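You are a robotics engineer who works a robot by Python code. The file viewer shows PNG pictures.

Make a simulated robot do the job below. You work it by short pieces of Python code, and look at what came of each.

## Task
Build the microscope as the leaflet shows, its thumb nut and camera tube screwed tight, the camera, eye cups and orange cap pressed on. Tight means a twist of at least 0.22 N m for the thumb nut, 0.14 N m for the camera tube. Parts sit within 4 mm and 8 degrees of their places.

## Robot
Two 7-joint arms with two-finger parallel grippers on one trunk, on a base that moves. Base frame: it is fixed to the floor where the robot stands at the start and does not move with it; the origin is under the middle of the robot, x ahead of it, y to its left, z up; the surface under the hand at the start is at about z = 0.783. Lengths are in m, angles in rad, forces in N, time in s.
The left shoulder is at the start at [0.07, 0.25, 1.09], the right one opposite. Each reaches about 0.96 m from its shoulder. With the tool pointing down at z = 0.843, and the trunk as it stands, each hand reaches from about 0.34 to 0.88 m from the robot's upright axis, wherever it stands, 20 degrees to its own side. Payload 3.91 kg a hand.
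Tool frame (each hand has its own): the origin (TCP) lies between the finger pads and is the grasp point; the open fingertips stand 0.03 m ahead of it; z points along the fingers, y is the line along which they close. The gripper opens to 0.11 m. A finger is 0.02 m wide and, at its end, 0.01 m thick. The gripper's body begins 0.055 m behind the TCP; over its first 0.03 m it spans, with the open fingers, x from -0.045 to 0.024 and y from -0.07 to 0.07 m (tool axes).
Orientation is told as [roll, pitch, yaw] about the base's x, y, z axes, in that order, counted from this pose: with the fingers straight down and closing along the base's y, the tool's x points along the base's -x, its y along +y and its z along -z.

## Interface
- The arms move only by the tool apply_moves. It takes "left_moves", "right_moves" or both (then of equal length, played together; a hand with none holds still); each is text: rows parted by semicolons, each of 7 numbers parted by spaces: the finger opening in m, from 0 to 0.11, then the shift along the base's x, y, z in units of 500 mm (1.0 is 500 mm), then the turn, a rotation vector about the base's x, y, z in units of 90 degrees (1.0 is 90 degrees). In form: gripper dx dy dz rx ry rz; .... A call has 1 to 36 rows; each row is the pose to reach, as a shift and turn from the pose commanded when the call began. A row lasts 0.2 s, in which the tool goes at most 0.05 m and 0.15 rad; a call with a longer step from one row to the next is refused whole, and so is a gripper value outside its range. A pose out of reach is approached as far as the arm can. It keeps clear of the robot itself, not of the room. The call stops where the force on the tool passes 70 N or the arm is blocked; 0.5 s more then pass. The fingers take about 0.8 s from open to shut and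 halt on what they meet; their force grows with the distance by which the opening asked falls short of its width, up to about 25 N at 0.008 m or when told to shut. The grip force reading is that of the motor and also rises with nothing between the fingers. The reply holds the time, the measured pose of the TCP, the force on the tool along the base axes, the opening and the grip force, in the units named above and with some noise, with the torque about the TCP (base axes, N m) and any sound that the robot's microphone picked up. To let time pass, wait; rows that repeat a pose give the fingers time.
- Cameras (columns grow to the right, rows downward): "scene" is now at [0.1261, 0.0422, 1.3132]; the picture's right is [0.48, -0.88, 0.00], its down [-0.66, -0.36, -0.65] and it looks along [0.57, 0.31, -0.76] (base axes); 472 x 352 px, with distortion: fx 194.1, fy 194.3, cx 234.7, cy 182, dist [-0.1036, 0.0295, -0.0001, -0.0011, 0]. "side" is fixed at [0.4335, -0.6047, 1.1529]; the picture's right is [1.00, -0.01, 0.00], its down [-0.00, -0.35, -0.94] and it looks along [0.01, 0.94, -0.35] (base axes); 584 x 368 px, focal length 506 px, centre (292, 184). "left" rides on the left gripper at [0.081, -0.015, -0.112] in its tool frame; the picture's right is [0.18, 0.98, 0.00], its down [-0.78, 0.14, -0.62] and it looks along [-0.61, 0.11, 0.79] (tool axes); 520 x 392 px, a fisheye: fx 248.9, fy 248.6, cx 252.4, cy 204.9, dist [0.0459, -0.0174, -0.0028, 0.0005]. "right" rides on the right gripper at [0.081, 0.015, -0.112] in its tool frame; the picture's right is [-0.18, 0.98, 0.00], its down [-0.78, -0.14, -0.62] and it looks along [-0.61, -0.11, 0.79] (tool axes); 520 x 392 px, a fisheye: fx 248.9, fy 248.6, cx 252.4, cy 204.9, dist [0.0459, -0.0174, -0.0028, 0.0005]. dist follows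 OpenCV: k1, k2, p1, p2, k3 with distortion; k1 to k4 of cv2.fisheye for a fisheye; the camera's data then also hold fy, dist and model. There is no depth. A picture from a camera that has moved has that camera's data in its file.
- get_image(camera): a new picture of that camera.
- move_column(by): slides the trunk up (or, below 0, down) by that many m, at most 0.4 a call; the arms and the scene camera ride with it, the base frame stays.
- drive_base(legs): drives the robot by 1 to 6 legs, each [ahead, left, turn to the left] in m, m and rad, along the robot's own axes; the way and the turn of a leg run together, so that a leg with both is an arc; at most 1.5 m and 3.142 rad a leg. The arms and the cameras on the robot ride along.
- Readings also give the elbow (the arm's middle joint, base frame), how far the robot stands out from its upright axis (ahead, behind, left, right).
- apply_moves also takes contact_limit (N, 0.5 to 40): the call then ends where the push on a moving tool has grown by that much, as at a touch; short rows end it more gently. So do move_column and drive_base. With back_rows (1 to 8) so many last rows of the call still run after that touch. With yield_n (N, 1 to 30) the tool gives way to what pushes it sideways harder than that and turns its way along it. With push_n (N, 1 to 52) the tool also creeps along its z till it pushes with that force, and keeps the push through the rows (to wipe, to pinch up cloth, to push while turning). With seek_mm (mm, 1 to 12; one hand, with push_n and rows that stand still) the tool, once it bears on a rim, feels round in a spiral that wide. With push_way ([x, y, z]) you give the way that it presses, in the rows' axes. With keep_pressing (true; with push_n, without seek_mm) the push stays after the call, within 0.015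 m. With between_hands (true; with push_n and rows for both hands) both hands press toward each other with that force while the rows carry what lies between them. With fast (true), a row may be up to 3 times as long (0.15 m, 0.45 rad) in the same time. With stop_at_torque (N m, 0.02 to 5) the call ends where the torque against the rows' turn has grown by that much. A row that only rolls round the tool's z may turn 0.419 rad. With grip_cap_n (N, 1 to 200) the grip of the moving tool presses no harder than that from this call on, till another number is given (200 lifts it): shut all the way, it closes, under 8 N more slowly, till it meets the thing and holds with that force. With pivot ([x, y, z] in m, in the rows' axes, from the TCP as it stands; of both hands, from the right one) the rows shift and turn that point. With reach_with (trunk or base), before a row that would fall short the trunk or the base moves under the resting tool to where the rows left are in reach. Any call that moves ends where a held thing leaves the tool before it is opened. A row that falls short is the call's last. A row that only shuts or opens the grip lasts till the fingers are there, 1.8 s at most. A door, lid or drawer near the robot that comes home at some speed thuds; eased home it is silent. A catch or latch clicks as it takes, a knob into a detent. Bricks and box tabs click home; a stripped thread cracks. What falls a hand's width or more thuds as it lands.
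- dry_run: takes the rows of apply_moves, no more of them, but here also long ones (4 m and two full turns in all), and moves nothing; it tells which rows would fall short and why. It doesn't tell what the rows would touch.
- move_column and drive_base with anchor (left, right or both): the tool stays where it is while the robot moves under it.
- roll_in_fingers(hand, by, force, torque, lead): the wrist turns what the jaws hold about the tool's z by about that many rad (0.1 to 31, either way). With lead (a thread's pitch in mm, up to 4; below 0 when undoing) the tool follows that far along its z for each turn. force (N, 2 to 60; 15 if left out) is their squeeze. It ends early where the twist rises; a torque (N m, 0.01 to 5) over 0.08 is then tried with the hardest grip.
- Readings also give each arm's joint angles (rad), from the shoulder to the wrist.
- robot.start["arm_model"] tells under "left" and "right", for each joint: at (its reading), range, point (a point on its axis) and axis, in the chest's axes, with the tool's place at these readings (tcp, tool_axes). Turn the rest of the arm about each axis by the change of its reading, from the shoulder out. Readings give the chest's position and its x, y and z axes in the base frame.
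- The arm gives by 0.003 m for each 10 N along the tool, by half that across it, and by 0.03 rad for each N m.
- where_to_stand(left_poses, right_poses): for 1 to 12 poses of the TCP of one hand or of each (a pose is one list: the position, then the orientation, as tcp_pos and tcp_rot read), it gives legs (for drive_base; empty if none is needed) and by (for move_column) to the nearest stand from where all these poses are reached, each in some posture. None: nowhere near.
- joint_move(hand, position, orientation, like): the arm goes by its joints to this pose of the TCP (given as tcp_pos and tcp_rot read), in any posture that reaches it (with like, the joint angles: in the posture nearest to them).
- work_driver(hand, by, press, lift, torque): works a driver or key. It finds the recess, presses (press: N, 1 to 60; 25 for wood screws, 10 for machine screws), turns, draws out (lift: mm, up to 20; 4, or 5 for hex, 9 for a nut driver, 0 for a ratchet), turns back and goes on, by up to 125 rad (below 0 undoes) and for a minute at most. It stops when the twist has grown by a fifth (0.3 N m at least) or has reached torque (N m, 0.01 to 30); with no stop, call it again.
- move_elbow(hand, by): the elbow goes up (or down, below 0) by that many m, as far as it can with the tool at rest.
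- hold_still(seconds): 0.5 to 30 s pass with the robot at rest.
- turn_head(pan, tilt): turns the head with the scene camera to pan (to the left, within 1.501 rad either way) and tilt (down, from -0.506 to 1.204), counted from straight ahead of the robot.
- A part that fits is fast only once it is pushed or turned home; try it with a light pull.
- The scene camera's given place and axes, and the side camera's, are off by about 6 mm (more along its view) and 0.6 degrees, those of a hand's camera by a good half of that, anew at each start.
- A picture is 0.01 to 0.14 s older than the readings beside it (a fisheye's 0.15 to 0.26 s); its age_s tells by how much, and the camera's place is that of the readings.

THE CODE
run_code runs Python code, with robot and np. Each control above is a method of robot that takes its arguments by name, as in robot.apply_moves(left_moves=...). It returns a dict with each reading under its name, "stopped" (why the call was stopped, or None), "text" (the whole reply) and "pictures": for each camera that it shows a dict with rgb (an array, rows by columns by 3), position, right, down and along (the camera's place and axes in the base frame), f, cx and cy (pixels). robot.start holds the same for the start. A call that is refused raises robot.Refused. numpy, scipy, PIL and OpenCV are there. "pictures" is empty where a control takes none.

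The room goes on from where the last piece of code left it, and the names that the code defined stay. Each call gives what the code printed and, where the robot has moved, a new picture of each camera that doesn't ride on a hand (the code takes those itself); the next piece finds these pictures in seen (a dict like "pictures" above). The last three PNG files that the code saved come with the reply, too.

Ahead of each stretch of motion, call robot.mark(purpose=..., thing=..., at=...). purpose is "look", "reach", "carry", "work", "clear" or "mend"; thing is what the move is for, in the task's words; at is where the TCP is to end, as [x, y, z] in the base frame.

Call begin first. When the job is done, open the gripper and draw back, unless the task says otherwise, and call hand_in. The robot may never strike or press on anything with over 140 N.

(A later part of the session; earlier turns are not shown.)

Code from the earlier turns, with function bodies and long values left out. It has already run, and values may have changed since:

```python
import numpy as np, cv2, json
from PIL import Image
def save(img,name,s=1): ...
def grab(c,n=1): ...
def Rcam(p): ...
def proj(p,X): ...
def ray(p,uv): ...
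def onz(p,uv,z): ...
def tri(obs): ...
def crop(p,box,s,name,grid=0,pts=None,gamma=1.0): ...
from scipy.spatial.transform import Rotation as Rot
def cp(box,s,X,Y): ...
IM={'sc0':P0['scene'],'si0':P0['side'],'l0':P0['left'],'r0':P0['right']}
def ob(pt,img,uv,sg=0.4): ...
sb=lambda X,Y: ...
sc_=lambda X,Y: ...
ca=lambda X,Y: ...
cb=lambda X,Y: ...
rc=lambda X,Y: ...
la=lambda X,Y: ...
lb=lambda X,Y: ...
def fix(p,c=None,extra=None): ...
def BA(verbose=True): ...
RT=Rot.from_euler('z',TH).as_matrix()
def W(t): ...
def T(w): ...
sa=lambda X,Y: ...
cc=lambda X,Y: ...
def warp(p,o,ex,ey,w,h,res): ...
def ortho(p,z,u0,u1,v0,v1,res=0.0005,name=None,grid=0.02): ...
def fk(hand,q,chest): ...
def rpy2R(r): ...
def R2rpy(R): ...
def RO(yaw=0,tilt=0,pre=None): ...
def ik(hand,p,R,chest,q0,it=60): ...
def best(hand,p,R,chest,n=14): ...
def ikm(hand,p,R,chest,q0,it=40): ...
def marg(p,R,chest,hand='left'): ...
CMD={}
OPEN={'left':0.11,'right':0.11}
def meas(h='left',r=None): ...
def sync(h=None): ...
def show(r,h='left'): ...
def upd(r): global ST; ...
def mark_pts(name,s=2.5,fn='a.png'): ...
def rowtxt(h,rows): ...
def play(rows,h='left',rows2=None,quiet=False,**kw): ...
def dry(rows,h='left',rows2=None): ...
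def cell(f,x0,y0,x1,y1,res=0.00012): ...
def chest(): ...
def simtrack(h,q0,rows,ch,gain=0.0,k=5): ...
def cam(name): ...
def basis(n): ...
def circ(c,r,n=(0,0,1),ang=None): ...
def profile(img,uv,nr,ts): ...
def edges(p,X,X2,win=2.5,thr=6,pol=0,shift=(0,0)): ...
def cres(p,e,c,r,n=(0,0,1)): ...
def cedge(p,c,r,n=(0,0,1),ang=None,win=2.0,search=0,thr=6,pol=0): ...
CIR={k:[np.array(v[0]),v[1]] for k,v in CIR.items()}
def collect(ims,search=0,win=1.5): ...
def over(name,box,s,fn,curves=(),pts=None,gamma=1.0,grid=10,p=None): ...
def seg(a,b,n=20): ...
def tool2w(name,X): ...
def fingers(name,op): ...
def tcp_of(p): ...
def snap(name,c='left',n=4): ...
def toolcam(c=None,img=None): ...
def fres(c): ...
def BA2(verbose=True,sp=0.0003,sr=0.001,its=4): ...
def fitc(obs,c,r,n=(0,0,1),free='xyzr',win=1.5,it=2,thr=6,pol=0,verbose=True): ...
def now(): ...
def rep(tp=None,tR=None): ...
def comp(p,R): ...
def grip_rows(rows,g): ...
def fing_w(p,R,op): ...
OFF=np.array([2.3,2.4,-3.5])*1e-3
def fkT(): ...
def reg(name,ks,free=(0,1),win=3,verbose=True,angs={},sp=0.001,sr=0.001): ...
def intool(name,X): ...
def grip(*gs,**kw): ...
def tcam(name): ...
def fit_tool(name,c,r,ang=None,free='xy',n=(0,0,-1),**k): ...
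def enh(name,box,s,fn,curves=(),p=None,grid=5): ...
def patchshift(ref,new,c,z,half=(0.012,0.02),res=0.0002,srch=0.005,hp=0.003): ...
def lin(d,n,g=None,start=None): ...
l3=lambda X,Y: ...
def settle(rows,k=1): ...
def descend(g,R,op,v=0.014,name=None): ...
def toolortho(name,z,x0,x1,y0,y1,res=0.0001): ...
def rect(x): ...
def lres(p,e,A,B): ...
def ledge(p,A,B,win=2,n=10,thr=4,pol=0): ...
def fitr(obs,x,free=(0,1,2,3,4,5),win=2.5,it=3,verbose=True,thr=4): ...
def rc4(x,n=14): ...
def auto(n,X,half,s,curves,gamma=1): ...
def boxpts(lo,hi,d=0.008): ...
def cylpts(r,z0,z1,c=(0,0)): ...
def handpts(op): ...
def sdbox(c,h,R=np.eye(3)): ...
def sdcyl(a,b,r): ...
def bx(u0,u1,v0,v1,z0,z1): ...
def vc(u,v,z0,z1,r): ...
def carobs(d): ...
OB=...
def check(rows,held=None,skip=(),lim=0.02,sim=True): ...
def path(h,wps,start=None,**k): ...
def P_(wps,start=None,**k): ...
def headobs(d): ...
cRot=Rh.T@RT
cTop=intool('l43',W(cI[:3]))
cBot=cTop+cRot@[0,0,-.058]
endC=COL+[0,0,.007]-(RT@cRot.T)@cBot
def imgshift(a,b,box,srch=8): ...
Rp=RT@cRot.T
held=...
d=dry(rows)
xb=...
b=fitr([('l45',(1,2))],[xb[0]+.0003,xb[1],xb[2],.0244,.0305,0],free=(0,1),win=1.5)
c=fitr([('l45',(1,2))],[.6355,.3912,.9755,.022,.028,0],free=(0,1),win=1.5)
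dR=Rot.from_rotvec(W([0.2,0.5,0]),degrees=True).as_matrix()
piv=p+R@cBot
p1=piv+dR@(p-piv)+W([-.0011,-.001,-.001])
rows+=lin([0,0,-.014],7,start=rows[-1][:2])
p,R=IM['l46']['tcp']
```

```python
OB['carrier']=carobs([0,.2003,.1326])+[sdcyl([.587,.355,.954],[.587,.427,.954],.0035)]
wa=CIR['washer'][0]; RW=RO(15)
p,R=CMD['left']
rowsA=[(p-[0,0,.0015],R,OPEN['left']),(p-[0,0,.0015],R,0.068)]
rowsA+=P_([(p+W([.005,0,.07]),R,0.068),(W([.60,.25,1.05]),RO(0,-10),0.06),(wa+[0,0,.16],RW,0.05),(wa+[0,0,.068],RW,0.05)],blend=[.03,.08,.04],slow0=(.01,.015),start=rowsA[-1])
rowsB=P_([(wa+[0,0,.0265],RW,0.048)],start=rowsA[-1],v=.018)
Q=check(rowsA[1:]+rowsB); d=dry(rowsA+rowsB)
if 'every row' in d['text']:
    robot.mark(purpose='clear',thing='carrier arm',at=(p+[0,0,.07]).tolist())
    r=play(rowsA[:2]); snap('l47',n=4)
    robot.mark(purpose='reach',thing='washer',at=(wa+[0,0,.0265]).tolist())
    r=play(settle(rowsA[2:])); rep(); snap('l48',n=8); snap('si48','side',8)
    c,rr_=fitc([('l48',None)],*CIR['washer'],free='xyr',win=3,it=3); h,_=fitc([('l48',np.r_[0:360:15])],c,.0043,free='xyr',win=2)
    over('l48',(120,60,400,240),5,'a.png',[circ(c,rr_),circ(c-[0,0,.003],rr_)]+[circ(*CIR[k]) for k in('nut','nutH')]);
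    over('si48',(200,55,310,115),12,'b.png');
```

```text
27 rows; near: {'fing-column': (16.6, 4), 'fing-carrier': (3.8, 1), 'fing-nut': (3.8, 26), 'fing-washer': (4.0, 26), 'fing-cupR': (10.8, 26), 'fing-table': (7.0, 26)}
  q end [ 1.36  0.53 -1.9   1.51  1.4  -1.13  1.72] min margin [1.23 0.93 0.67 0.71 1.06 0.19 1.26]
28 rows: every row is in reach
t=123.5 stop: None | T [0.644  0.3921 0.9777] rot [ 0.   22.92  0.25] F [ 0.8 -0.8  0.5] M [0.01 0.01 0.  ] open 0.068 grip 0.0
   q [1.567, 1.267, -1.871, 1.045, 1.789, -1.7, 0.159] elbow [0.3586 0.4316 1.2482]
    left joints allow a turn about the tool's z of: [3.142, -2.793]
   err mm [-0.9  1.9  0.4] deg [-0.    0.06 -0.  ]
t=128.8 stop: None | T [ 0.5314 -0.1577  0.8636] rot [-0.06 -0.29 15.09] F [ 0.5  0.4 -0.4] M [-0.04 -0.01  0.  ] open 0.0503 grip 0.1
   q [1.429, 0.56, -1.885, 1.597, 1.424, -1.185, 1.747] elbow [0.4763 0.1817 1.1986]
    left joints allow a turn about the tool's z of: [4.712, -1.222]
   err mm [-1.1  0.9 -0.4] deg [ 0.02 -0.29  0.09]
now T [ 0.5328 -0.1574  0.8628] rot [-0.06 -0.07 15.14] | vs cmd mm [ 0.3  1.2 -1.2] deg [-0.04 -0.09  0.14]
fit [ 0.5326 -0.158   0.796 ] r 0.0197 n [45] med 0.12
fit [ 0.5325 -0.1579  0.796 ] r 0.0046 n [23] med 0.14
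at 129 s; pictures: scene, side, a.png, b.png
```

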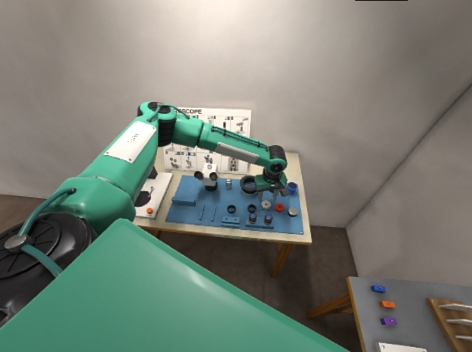

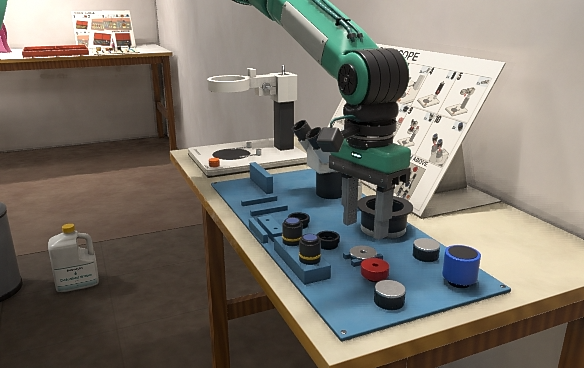

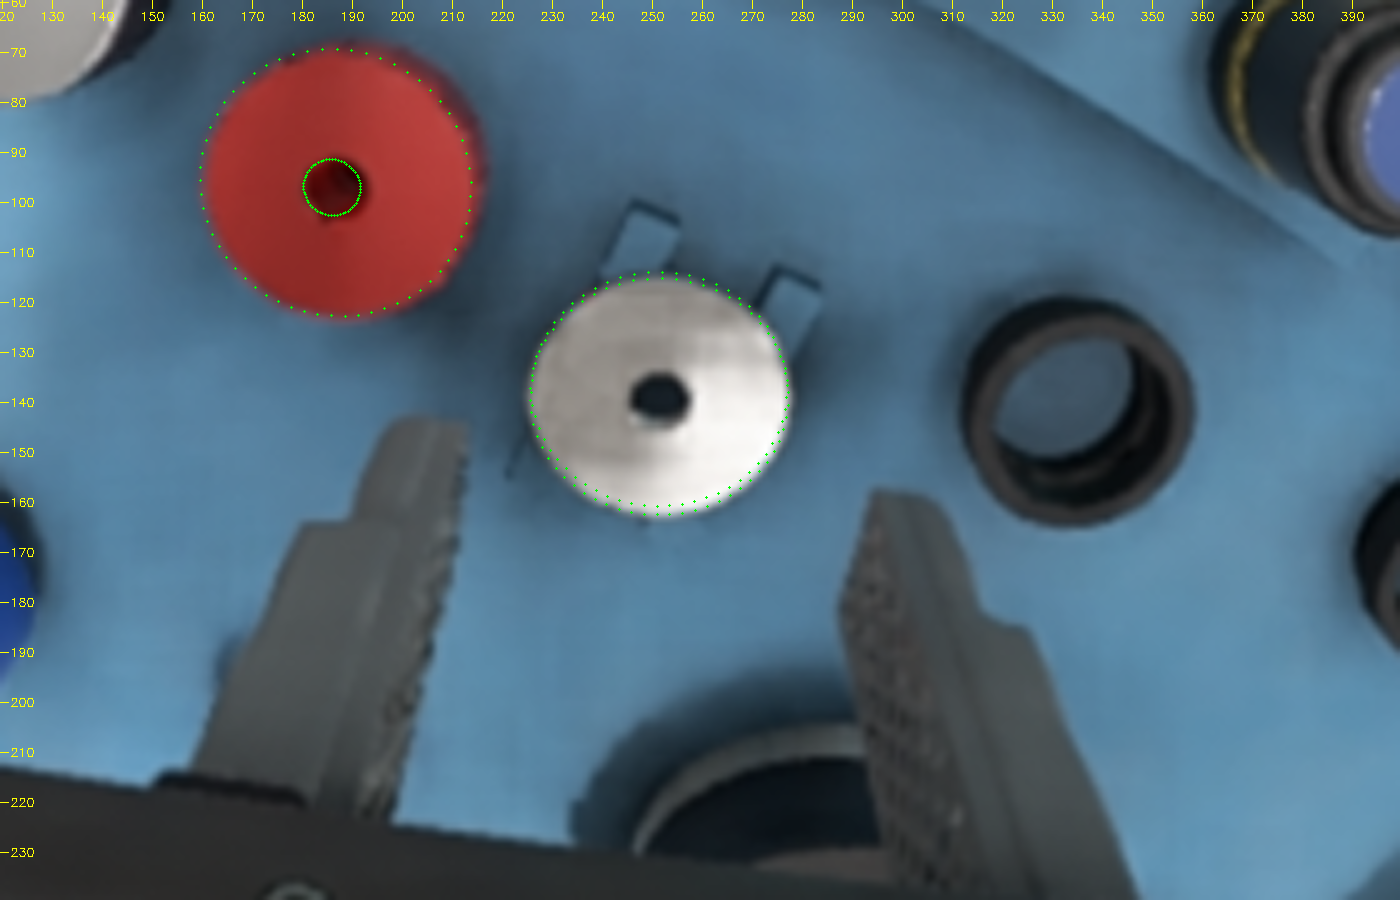

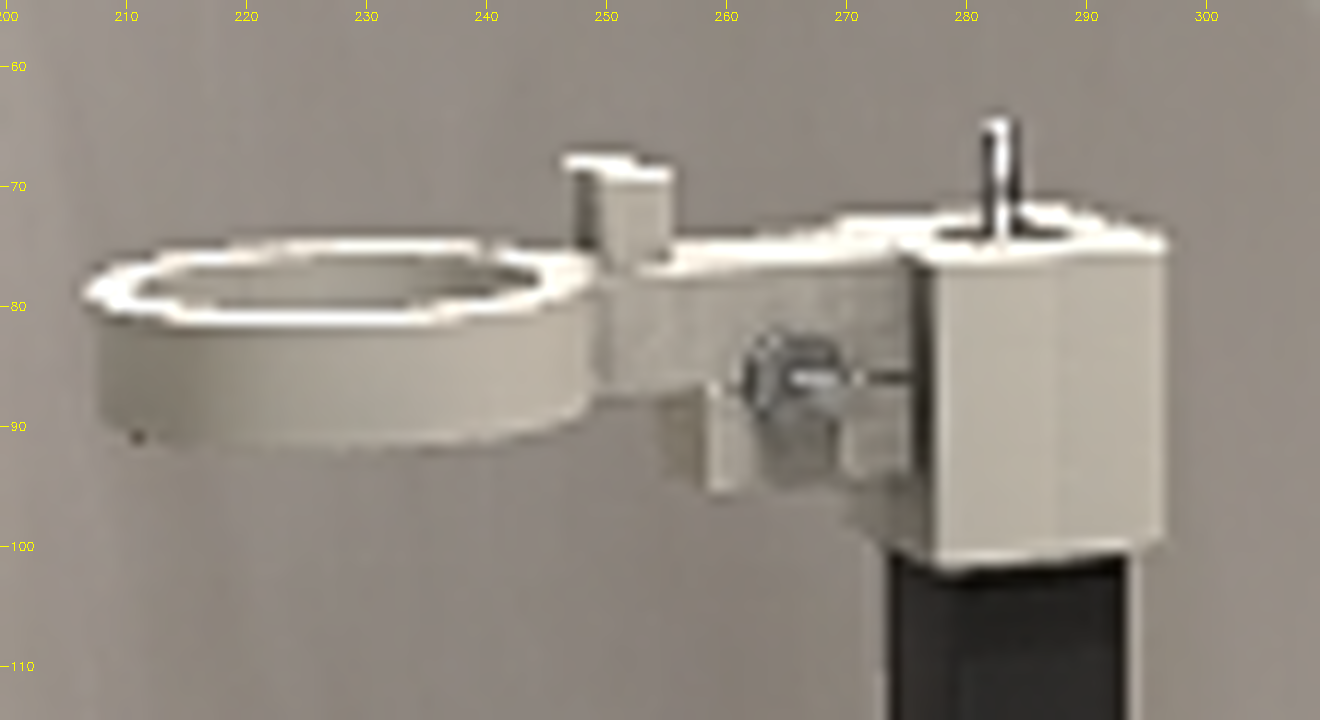

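```python
im=ortho(cam('l48'),.793,.49,.575,-.225,-.115,.0001,None,0.01)
def tpx(t,u1=.575,v1=-.115,res=.0001): return (int((v1-t[1])/res),int((u1-t[0])/res))
for yaw,colr in((15,(0,255,0)),(8,(255,255,0))):
    for s in(1,-1):
        P4=[T(c+RO(yaw)@[x,s*y,0]) for x,y in((.01,.02),(-.01,.02),(-.01,.034),(.01,.034))]
        cv2.polylines(im,[np.array([tpx(t) for t in P4])],True,colr,1)
Image.fromarray(im).save('a.png')
over('si0',(335,235,395,285),18,'b.png',[circ(c,.0197),circ(c-[0,0,.003],.0197),circ(CIR['nut'][0],.019),circ(CIR['nut'][0]-[0,0,.014],.019),circ(CIR['nut'][0]-[0,0,.021],.012)]);
```

```text
at 129 s; pictures: a.png, b.png
```

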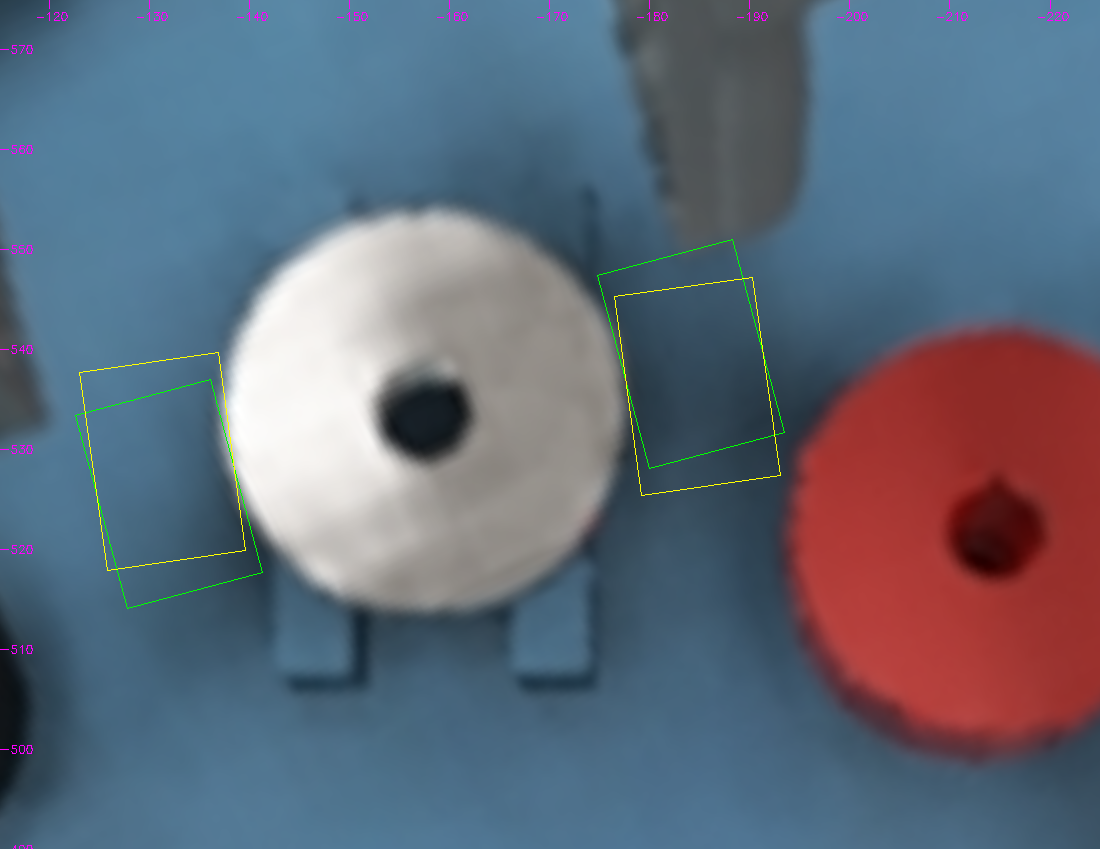

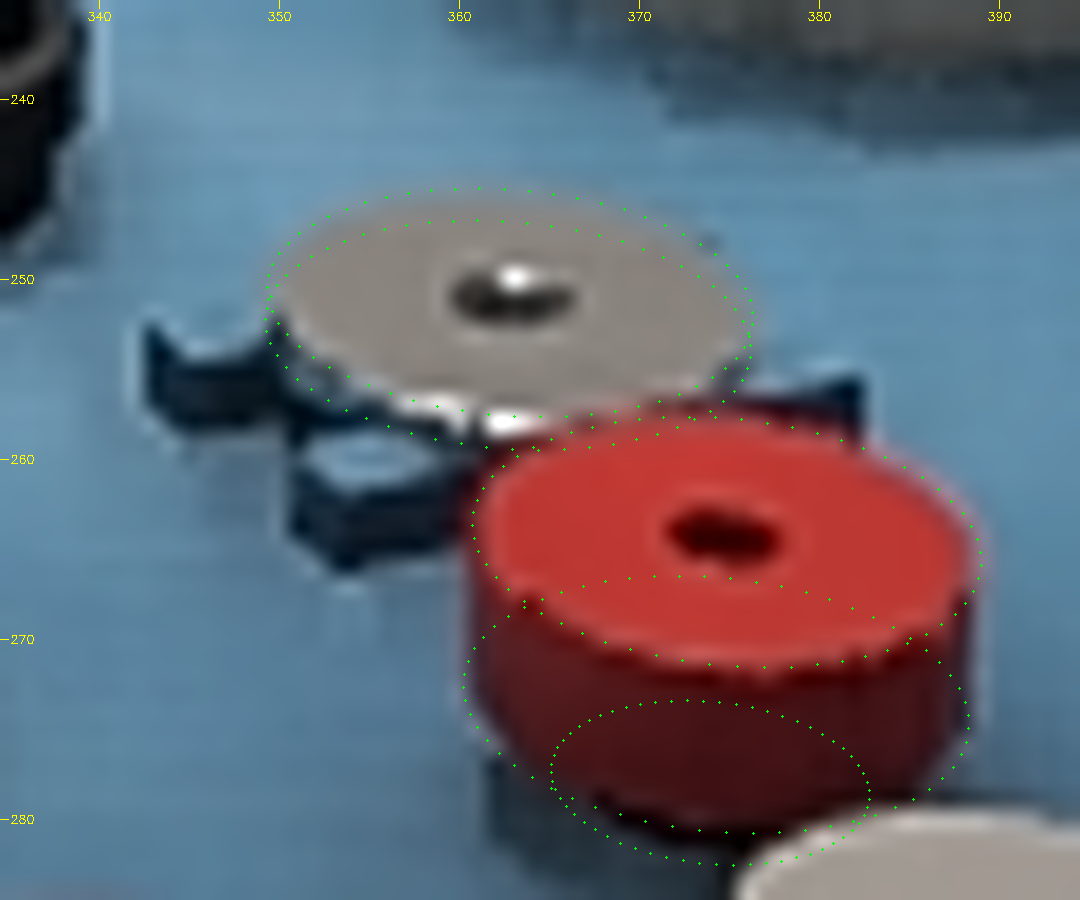

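```python
RW=RO(11)
descend(np.r_[c[:2],.8228]+W([0,-.0003,0]),RW,0.046,name='l49'); print(fkT()+OFF)
c2,rr_=fitc([('l49',np.r_[-70:71:5,110:251:5])],c,.0197,free='xyz',win=3,it=3); h,_=fitc([('l49',np.r_[0:360:15])],c,.0045,free='xyr',win=3); print(intool('l49',c2),intool('l49',h))
over('l49',(170,100,330,230),8,'a.png',[circ(c2,.0197)]+fingers('l49',.046));
```

```text
t=130.3 stop: None | T [ 0.5317 -0.1575  0.8207] rot [-0.06 -0.4  11.42] F [-0.2 -0.1  0.3] M [ 0.01 -0.01  0.02] open 0.0468 grip 0.0
   q [1.363, 0.532, -1.899, 1.538, 1.379, -1.136, 1.674] elbow [0.4744 0.1746 1.1721]
    left joints allow a turn about the tool's z of: [4.538, -1.396]
   err mm [-0.9  0.8 -2.1] deg [ 0.02 -0.4   0.42]
now T [ 0.5312 -0.158   0.8218] rot [-0.04 -0.54 11.43] | vs cmd mm [-1.4  0.3 -1. ] deg [ 0.06 -0.53  0.43]
[ 0.5306 -0.1572  0.822 ]
fit [ 0.5308 -0.159   0.7962] r 0.0197 n [58] med 0.11
fit [ 0.5312 -0.1589  0.796 ] r 0.0047 n [23] med 0.14
[ 0.0008 -0.0009  0.0255] [ 0.0004 -0.0009  0.0257]
at 130 s; pictures: scene, side, a.png
```

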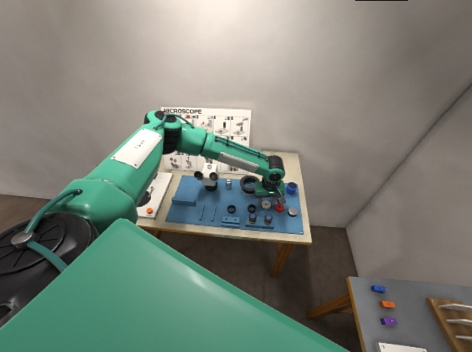

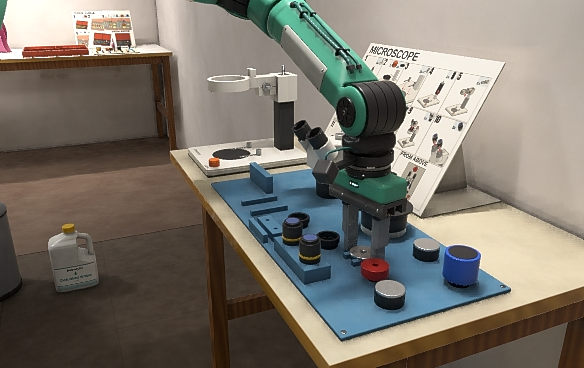

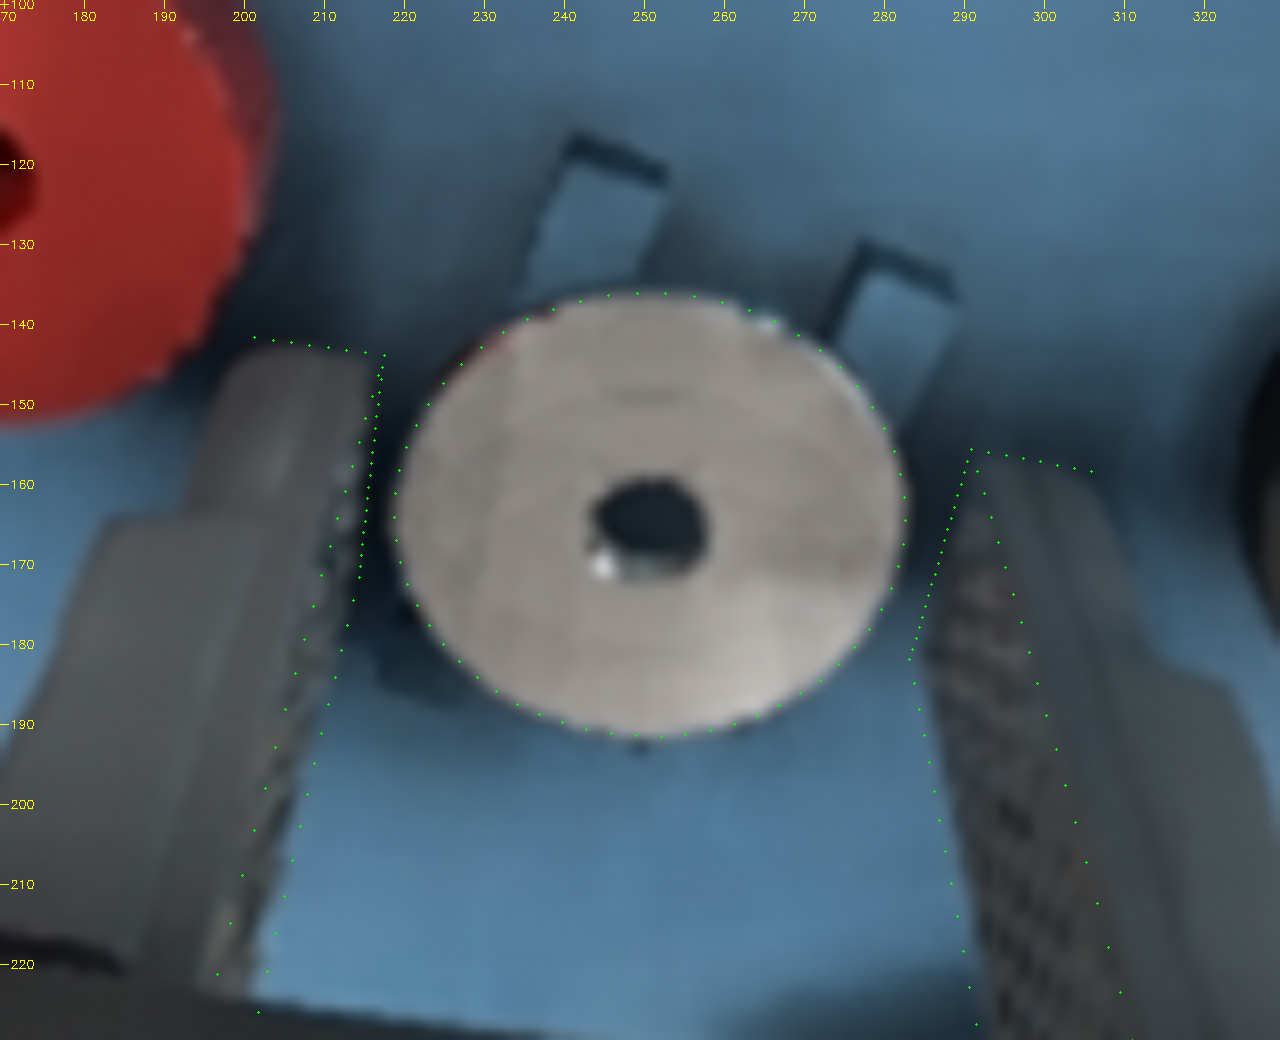

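```python
r=grip(0.042,0.0345); snap('l50',n=6)
wT,_=fit_tool('l50',[.0005,0,.0255],.0197,np.r_[-70:71:5,120:241:5],'xyz',win=2); hT,_=fit_tool('l50',wT,.0046,np.r_[0:360:15],'xyr',win=2)
if r['left_finger_force']>5 and 0.037<r['left_opening']<0.041:
    STUD=W([.6372,.3913,.998])
    end=STUD+[0,0,.007]-RW@wT
    p,R=CMD['left']
    held=cylpts(.02,.025,.029)
    rows=P_([(p+[0,0,.17],R),(end+W([-.03,-.15,.035]),R),(end+[0,0,.035],R),(end,R)],blend=[.09,.08,.018],slow0=(.005,.012))
    check(rows,held,skip=('washer','nut','table','cupR')); d=dry(rows)
    if 'every row' in d['text']:
        robot.mark(purpose='carry',thing='washer',at=(end-[0,0,.025]).tolist())
        r=play(settle(rows)); rep(); snap('l51',n=8)
        xc=[.6372,.3913,.9755,.022,.028,0]
        over('l51',(170,80,330,220),8,'a.png',rc4(xc)+[circ(STUD,.0032,ang=np.arange(0,360,20))],gamma=1.2);
```

```text
t=131.5 stop: None | T [ 0.5323 -0.1572  0.8212] rot [ 0.23 -0.34 11.31] F [-0.   0.2 -0.5] M [-0.02 -0.   -0.02] open 0.0384 grip 12.2
   q [1.363, 0.534, -1.897, 1.536, 1.382, -1.14, 1.672] elbow [0.4744 0.1746 1.1721]
    left_mean force: [0.0, -0.08, -0.06] / right_mean force: [-0.19, -0.07, 0.17] / left joints allow a turn about the tool's z of: [4.538, -1.396]
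   err mm [-0.3  1.1 -1.6] deg [ 0.29 -0.29  0.31]
tool [ 0.55 -0.04 24.91] r 19.70
tool [ 0.14  0.05 24.91] r 4.76
21 rows; near: {'fing-column': (15.2, 20), 'held-column': (17.4, 20)}
  q end [ 1.71  1.5  -1.81  1.41  1.6  -1.48  0.49] min margin [1.21 0.94 0.68 0.67 1.26 0.45 1.34]
21 rows: every row is in reach
t=136.8 stop: None | T [0.6372 0.391  1.0288] rot [-0.11 -0.23 11.25] F [-0.4  0.3 -0.5] M [-0.03  0.04 -0.02] open 0.0387 grip 12.3
   q [1.623, 1.518, -1.709, 1.435, 1.583, -1.478, 0.511] elbow [0.279  0.4873 1.2499]
    left joints allow a turn about the tool's z of: [3.491, -2.443]
   err mm [-0.6 -0.5 -1.1] deg [-0.07 -0.25  0.25]
now T [0.6378 0.3913 1.0305] rot [-0.07 -0.25 11.27] | vs cmd mm [ 0.1 -0.1  0.6] deg [-0.03 -0.26  0.27]
at 137 s; pictures: scene, side, a.png
```

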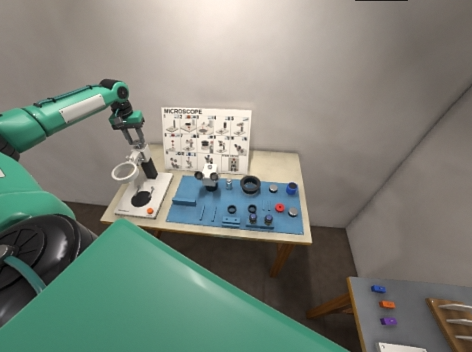

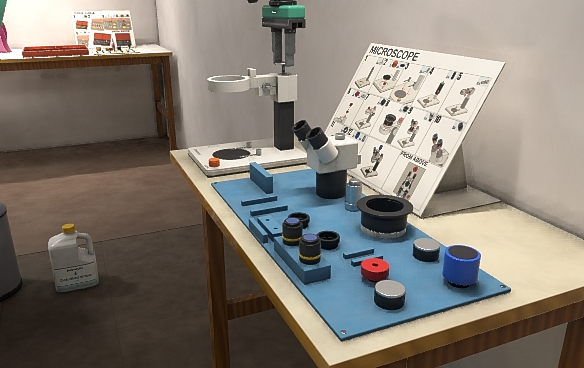

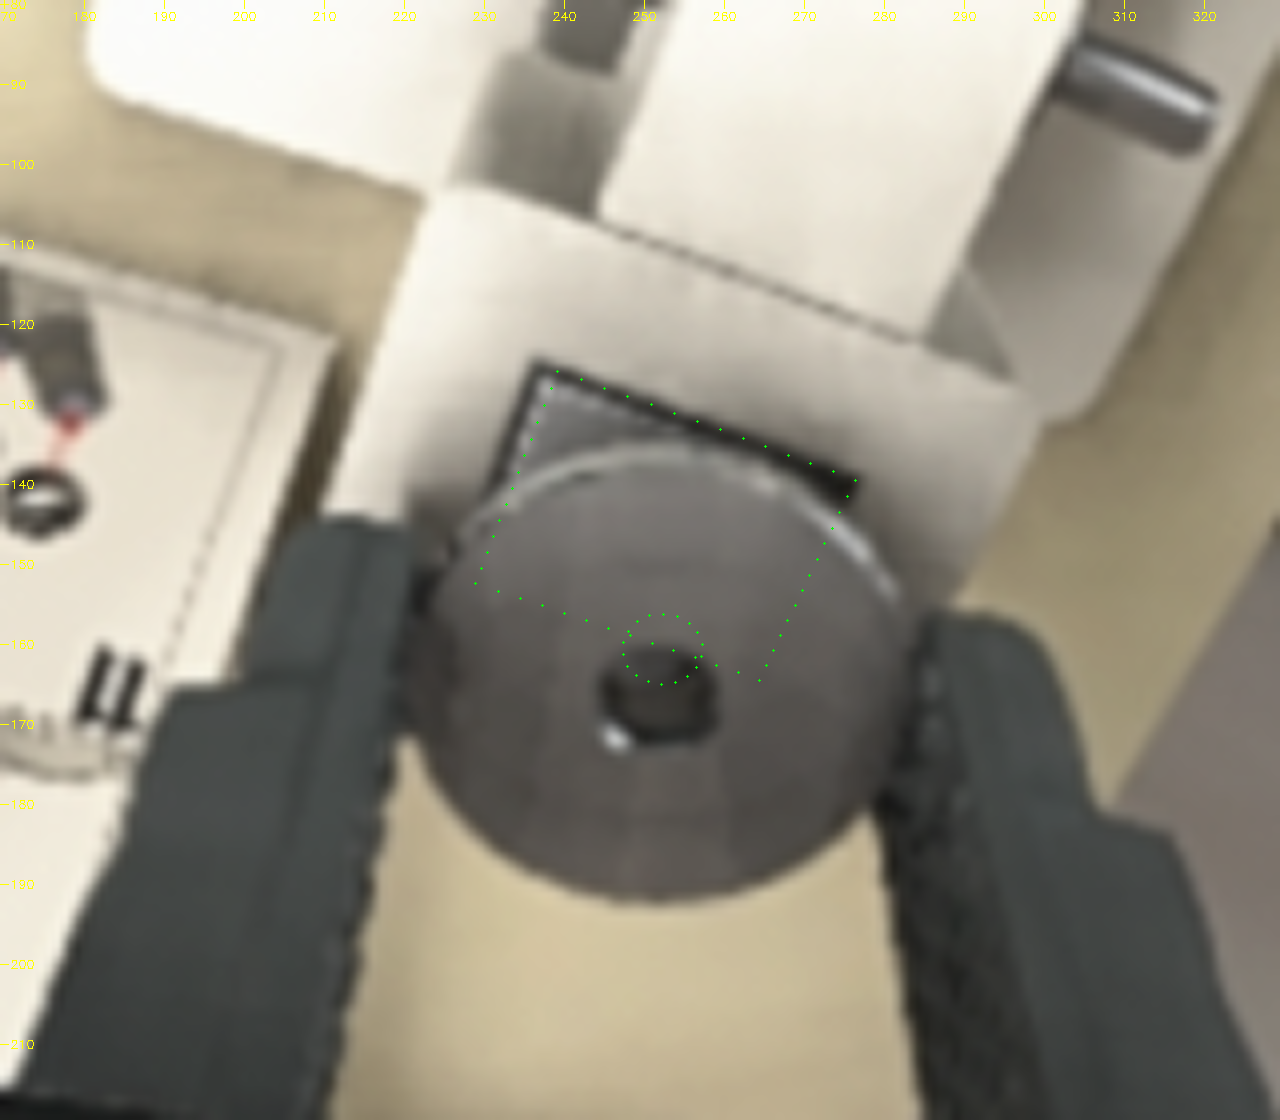

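```python
p=cam('l51')
print('col corner',T(onz(p,(236.9,126.0),.9755))+[.011,.014,0]); hc=T(onz(p,[(235.9,124.2),(277.2,139.3)],.9755)); print('hole corners',hc,hc.mean(0)+[.0122,0,0])
print('washer hole',T(tool2w('l51',hT)[0]))
enh('l51',(225,115,285,180),18,'a.png');
```

```text
col corner [0.6378 0.3898 0.9755]
hole corners [[0.6258 0.3747 0.9755]
 [0.6258 0.4057 0.9755]] [0.638  0.3902 0.9755]
washer hole [0.6378 0.3913 1.0056]
at 137 s; pictures: a.png
```

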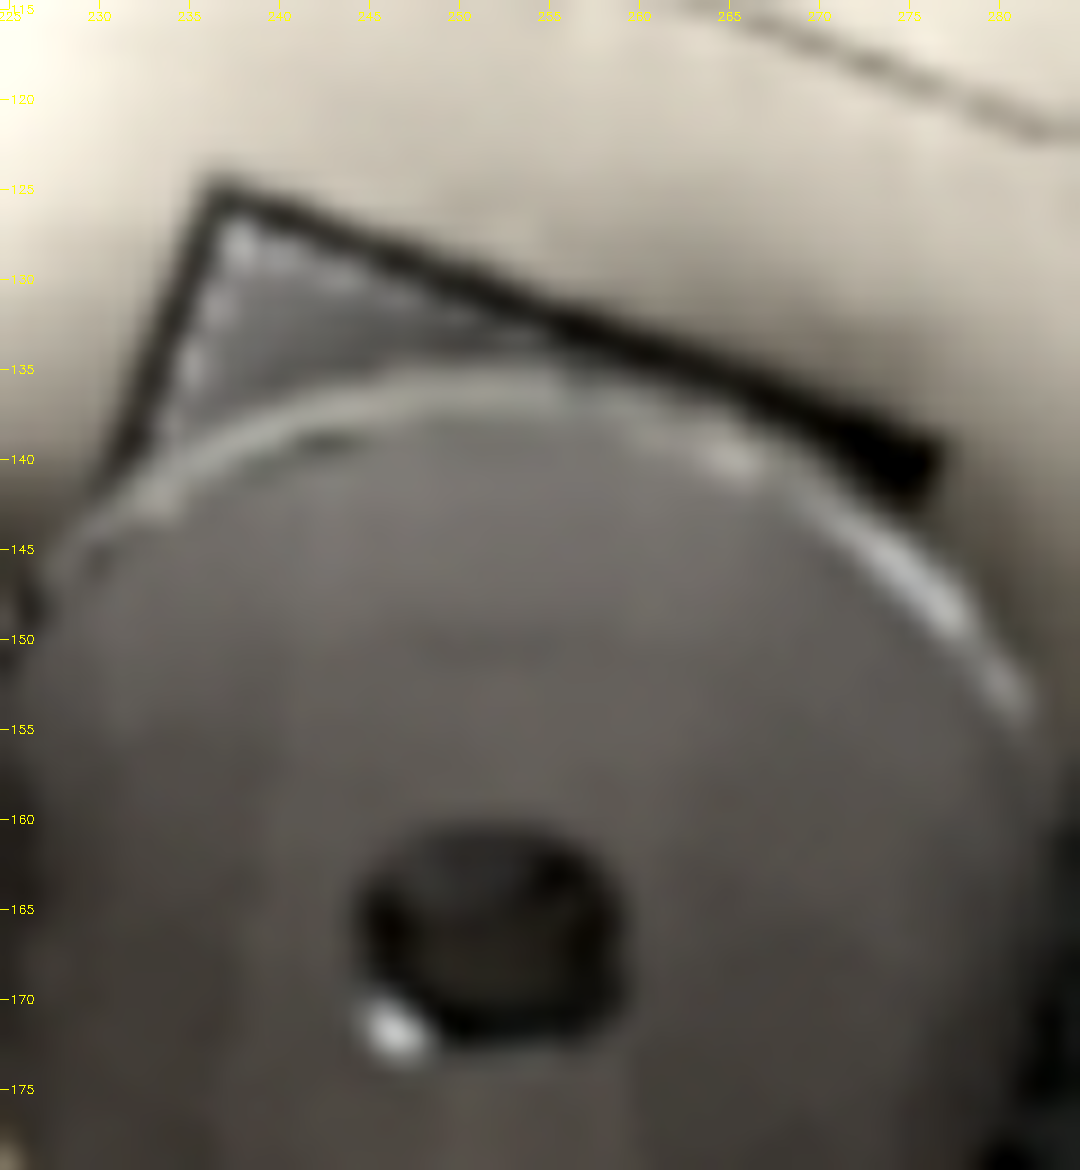

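```python
robot.mark(purpose='work',thing='washer',at=(end-[0,0,.024]).tolist())
rows=lin(W([0,-.001,-.001]),1); rows+=lin([0,0,-.008],4,start=rows[-1][:2]); rows+=lin([0,0,-.010],3,start=rows[-1][:2]); rows+=lin([0,0,-.010],5,start=rows[-1][:2])
r=play(rows,contact_limit=2.5); rep(); snap('l52',n=8)
over('l52',(170,80,330,220),8,'a.png',gamma=1.0);
```

```text
t=138.0 stop: stopped in row 4 (left hand): the force on the tool changed by as much as was asked; the commanded pose now lies on the row's line, as far along as the tool got | T [0.6368 0.3902 1.0251] rot [-0.11 -0.17 11.25] F [ 1.2  0.1 -0.6] M [0.   0.   0.03] open 0.0382 grip 12.1
   q [1.616, 1.518, -1.709, 1.438, 1.585, -1.471, 0.515] elbow [0.279  0.4873 1.2499]
    left joints allow a turn about the tool's z of: [3.491, -2.443] / stopped in row 4 (left hand): the force on the tool changed by as much as was asked; the commanded pose now lies on the row's line, as far along as the tool got
   err mm [-0.9 -0.2 24.2] deg [-0.08 -0.19  0.25]
now T [0.6371 0.3914 1.0256] rot [-0.05 -0.22 11.36] | vs cmd mm [0.3 1.1 0.5] deg [ 0.07 -0.03  0.11]
at 138 s; pictures: scene, side, a.png
```

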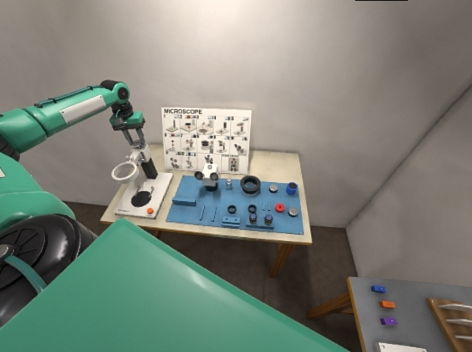

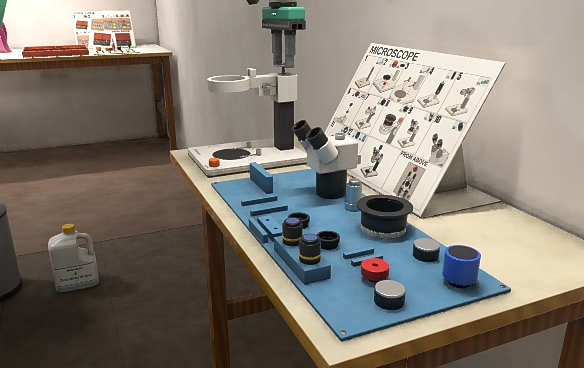

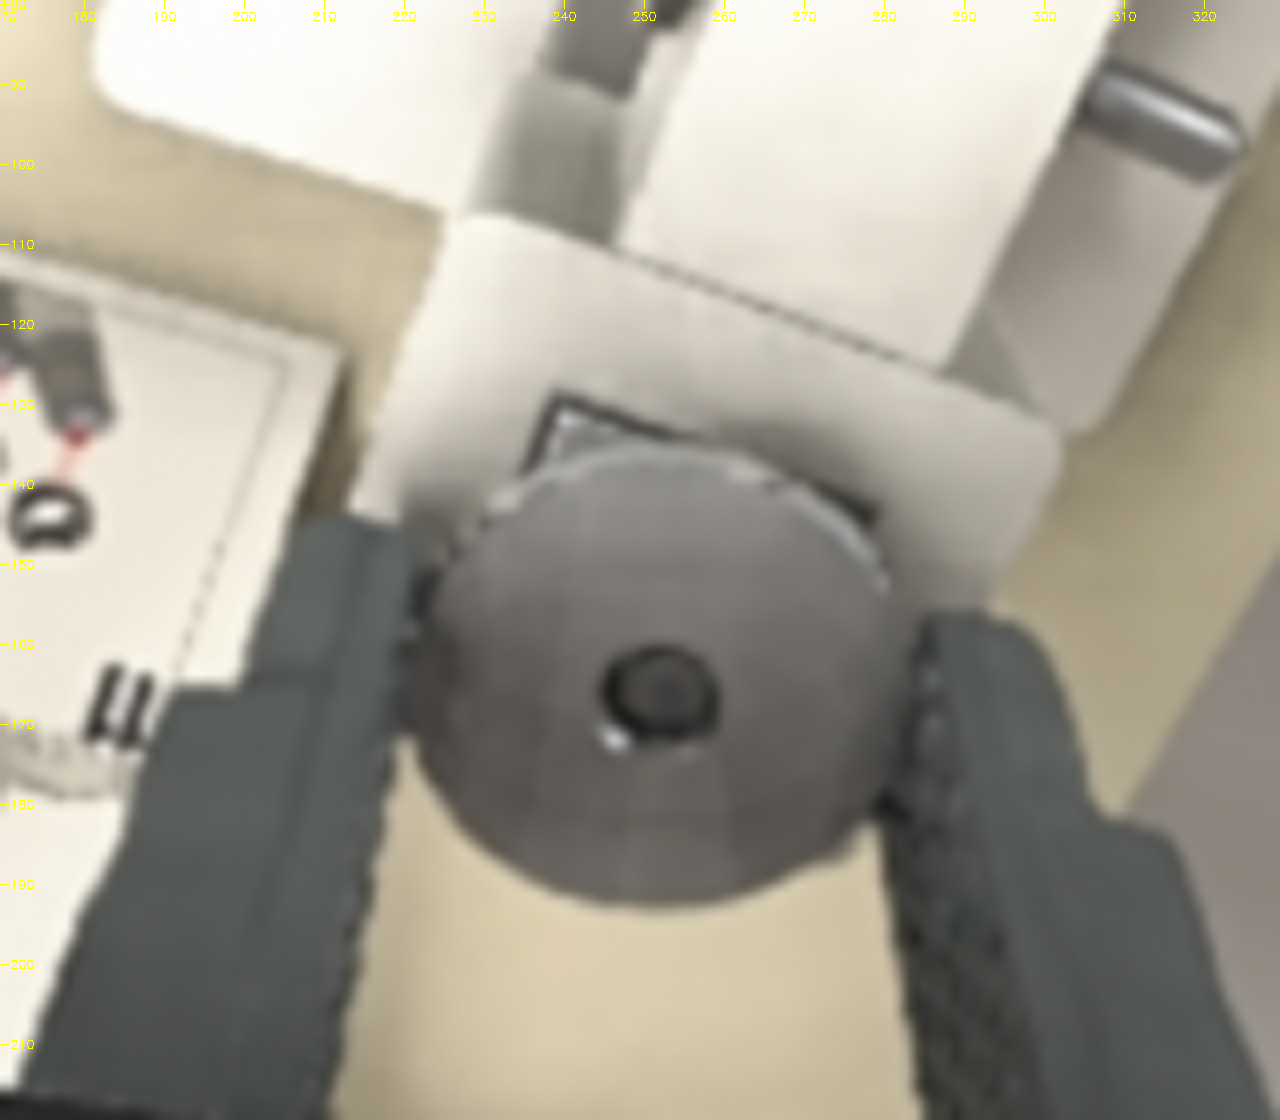

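```python
p=cam('l52')
print('col corner',T(onz(p,(239.6,130.3),.9755))+[.011,.014,0]); print('stud top',T(onz(p,(252.7,165.6),.9975)))
h2,_=fit_tool('l52',hT,.0046,np.r_[0:360:15],'xyr',win=2); print('washer hole',T(tool2w('l52',h2)[0]))
w2,_=fit_tool('l52',wT,.0197,np.r_[-70:71:5,120:241:5],'xyz',win=2)
enh('l52',(232,122,272,180),20,'a.png',[circ(onz(p,(252.7,165.6),.9975),.0031,ang=np.arange(0,360,20))]);
```

```text
col corner [0.6376 0.3923 0.9755]
stud top [0.6375 0.392  0.9975]
tool [ 0.75  0.06 24.91] r 4.49
washer hole [0.6365 0.3913 1.0007]
tool [ 3.46 -0.6  20.35] r 19.70
at 138 s; pictures: a.png
```

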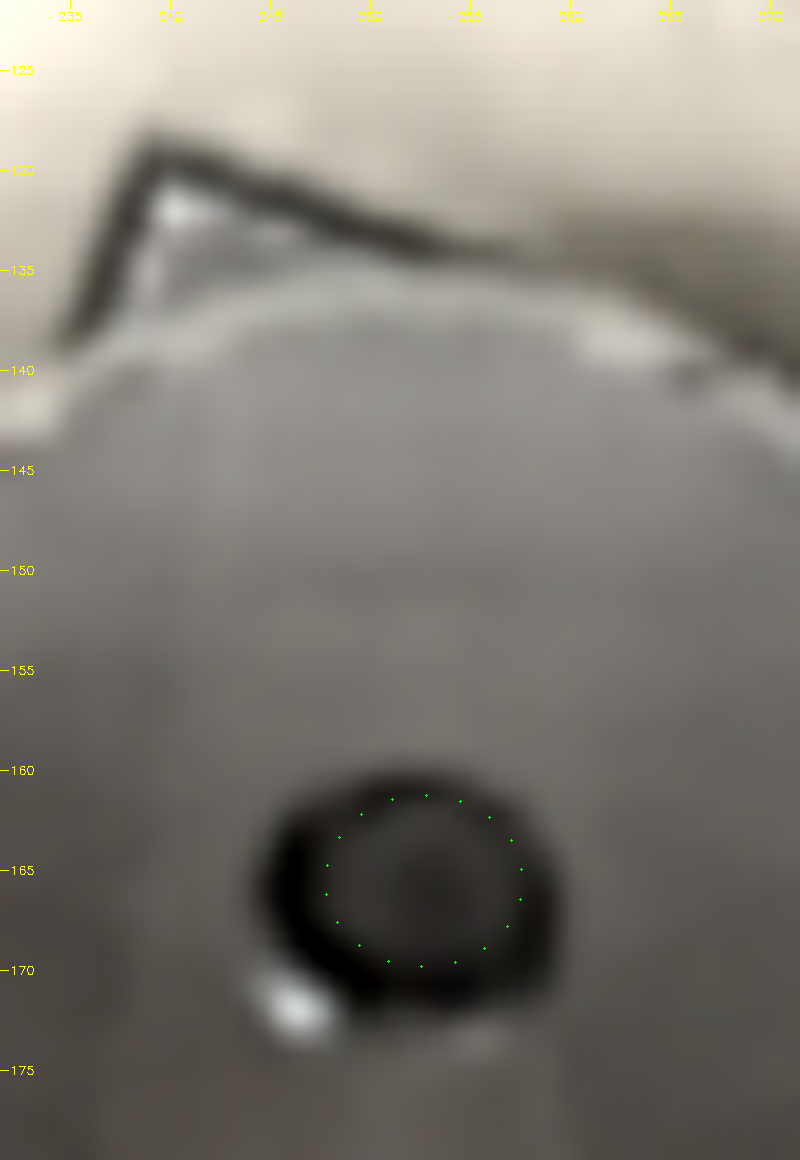

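```python
rows=lin(W([.0005,.0005,0]),1); rows+=lin([0,0,-.005],3,start=rows[-1][:2]); rows+=lin([0,0,-.009],3,start=rows[-1][:2]); rows+=lin([0,0,-.009],5,start=rows[-1][:2])
r=play(rows,contact_limit=3); rep(); snap('l53',n=8)
over('l53',(170,80,330,220),8,'a.png',gamma=1.0);
```

```text
t=140.7 stop: stopped in row 11 (left hand): the force on the tool changed by as much as was asked; the commanded pose now lies on the row's line, as far along as the tool got | T [0.6386 0.3921 1.0068] rot [-0.11 -0.23 11.25] F [-0.   0.2  1.6] M [ 0.04 -0.03 -0.02] open 0.0382 grip 12.4
   q [1.583, 1.511, -1.721, 1.426, 1.59, -1.426, 0.51] elbow [0.2809 0.484  1.2483]
    left joints allow a turn about the tool's z of: [3.491, -2.443] / stopped in row 11 (left hand): the force on the tool changed by as much as was asked; the commanded pose now lies on the row's line, as far along as the tool got
   err mm [1.3 1.4 4.7] deg [ 0.01 -0.06 -0.  ]
now T [0.6385 0.3913 1.0089] rot [-0.14 -0.31 11.31] | vs cmd mm [-0.1 -0.9  2.1] deg [-0.01 -0.08  0.06]
at 141 s; pictures: scene, side, a.png
```

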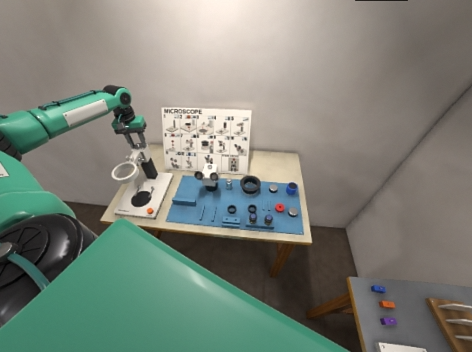

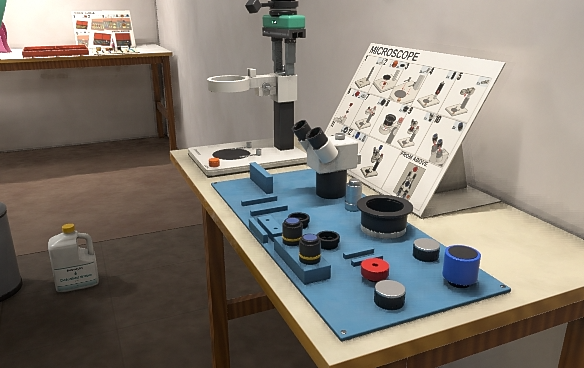

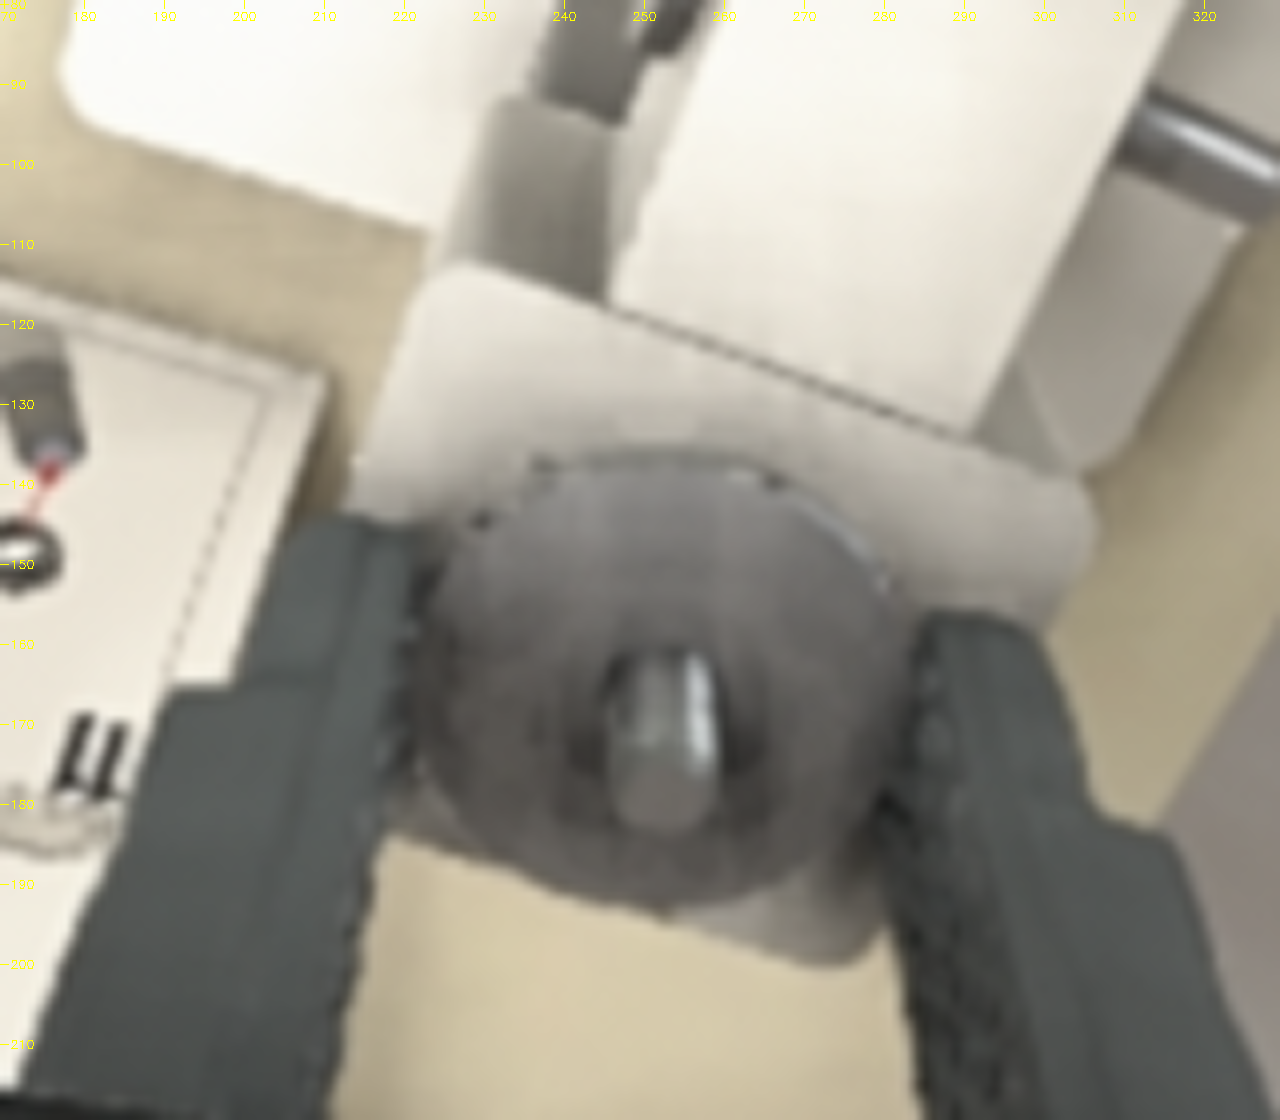

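```python
nu=CIR['nut'][0]; RN=RO(20)
p,R=CMD['left']
robot.mark(purpose='clear',thing='washer',at=(p+[0,0,.06]).tolist())
r=play([(p,R,0.048)],quiet=True); snap('l54',n=6)
OB.pop('washer'); OB['rails']=[bx(.507,.557,-.175,-.142,.785,.793)]
rowsA=P_([(p+[0,0,.065],R,0.048),(W([.58,.22,1.06]),RO(15),0.048),(nu+[0,0,.15],RN,0.048),(nu+[0,0,.06],RN,0.048)],blend=[.03,.08,.04],slow0=(.01,.015))
rowsB=P_([(nu+[0,0,.018],RN,0.046)],start=rowsA[-1],v=.018)
Q=check(rowsA+rowsB); d=dry(rowsA+rowsB)
if 'every row' in d['text']:
    robot.mark(purpose='reach',thing='thumb nut',at=(nu+[0,0,.018]).tolist())
    r=play(settle(rowsA)); rep(); snap('l55',n=8); snap('si55','side',8)
    c,rr_=fitc([('l55',np.r_[-90:91:6])],*CIR['nut'],free='xyr',win=3,it=3); h,_=fitc([('l55',np.r_[0:360:15])],c,.004,free='xyr',win=2)
    a=over('l55',(150,80,350,220),4,None,[circ(c,rr_)]); b=over('l54',(150,80,350,220),4,None); Image.fromarray(np.hstack([a,b])).save('a.png')
    over('si55',(255,55,310,115),14,'b.png');
```

```text
27 rows; near: {'fing-column': (8.0, 0), 'fing-carrier': (3.0, 0), 'fing-knobA': (6.3, 24), 'fing-nut': (4.1, 26), 'fing-rails': (4.1, 26), 'fing-table': (8.5, 26)}
  q end [ 1.29  0.42 -1.79  1.44  1.35 -1.21  1.84] min margin [1.31 0.82 0.77 0.62 1.27 0.43 1.13]
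27 rows: every row is in reach
t=146.8 stop: None | T [ 0.515  -0.2117  0.867 ] rot [ 0.11  0.   19.9 ] F [ 0.6 -0.7 -0.2] M [-0.03  0.01  0.04] open 0.0482 grip 0.1
   q [1.351, 0.454, -1.758, 1.527, 1.379, -1.283, 1.869] elbow [0.4772 0.1424 1.1681]
    left joints allow a turn about the tool's z of: [4.887, -1.222]
   err mm [-2.4  1.7  1. ] deg [ 0.11  0.04 -0.1 ]
now T [ 0.516  -0.2115  0.8682] rot [ 0.11  0.03 20.06] | vs cmd mm [-1.4  1.9  2.2] deg [0.09 0.07 0.06]
fit [ 0.517  -0.2107  0.806 ] r 0.0189 n [31] med 0.08
fit [ 0.5172 -0.2106  0.806 ] r 0.0044 n [24] med 0.12
at 147 s; pictures: scene, side, a.png, b.png
```

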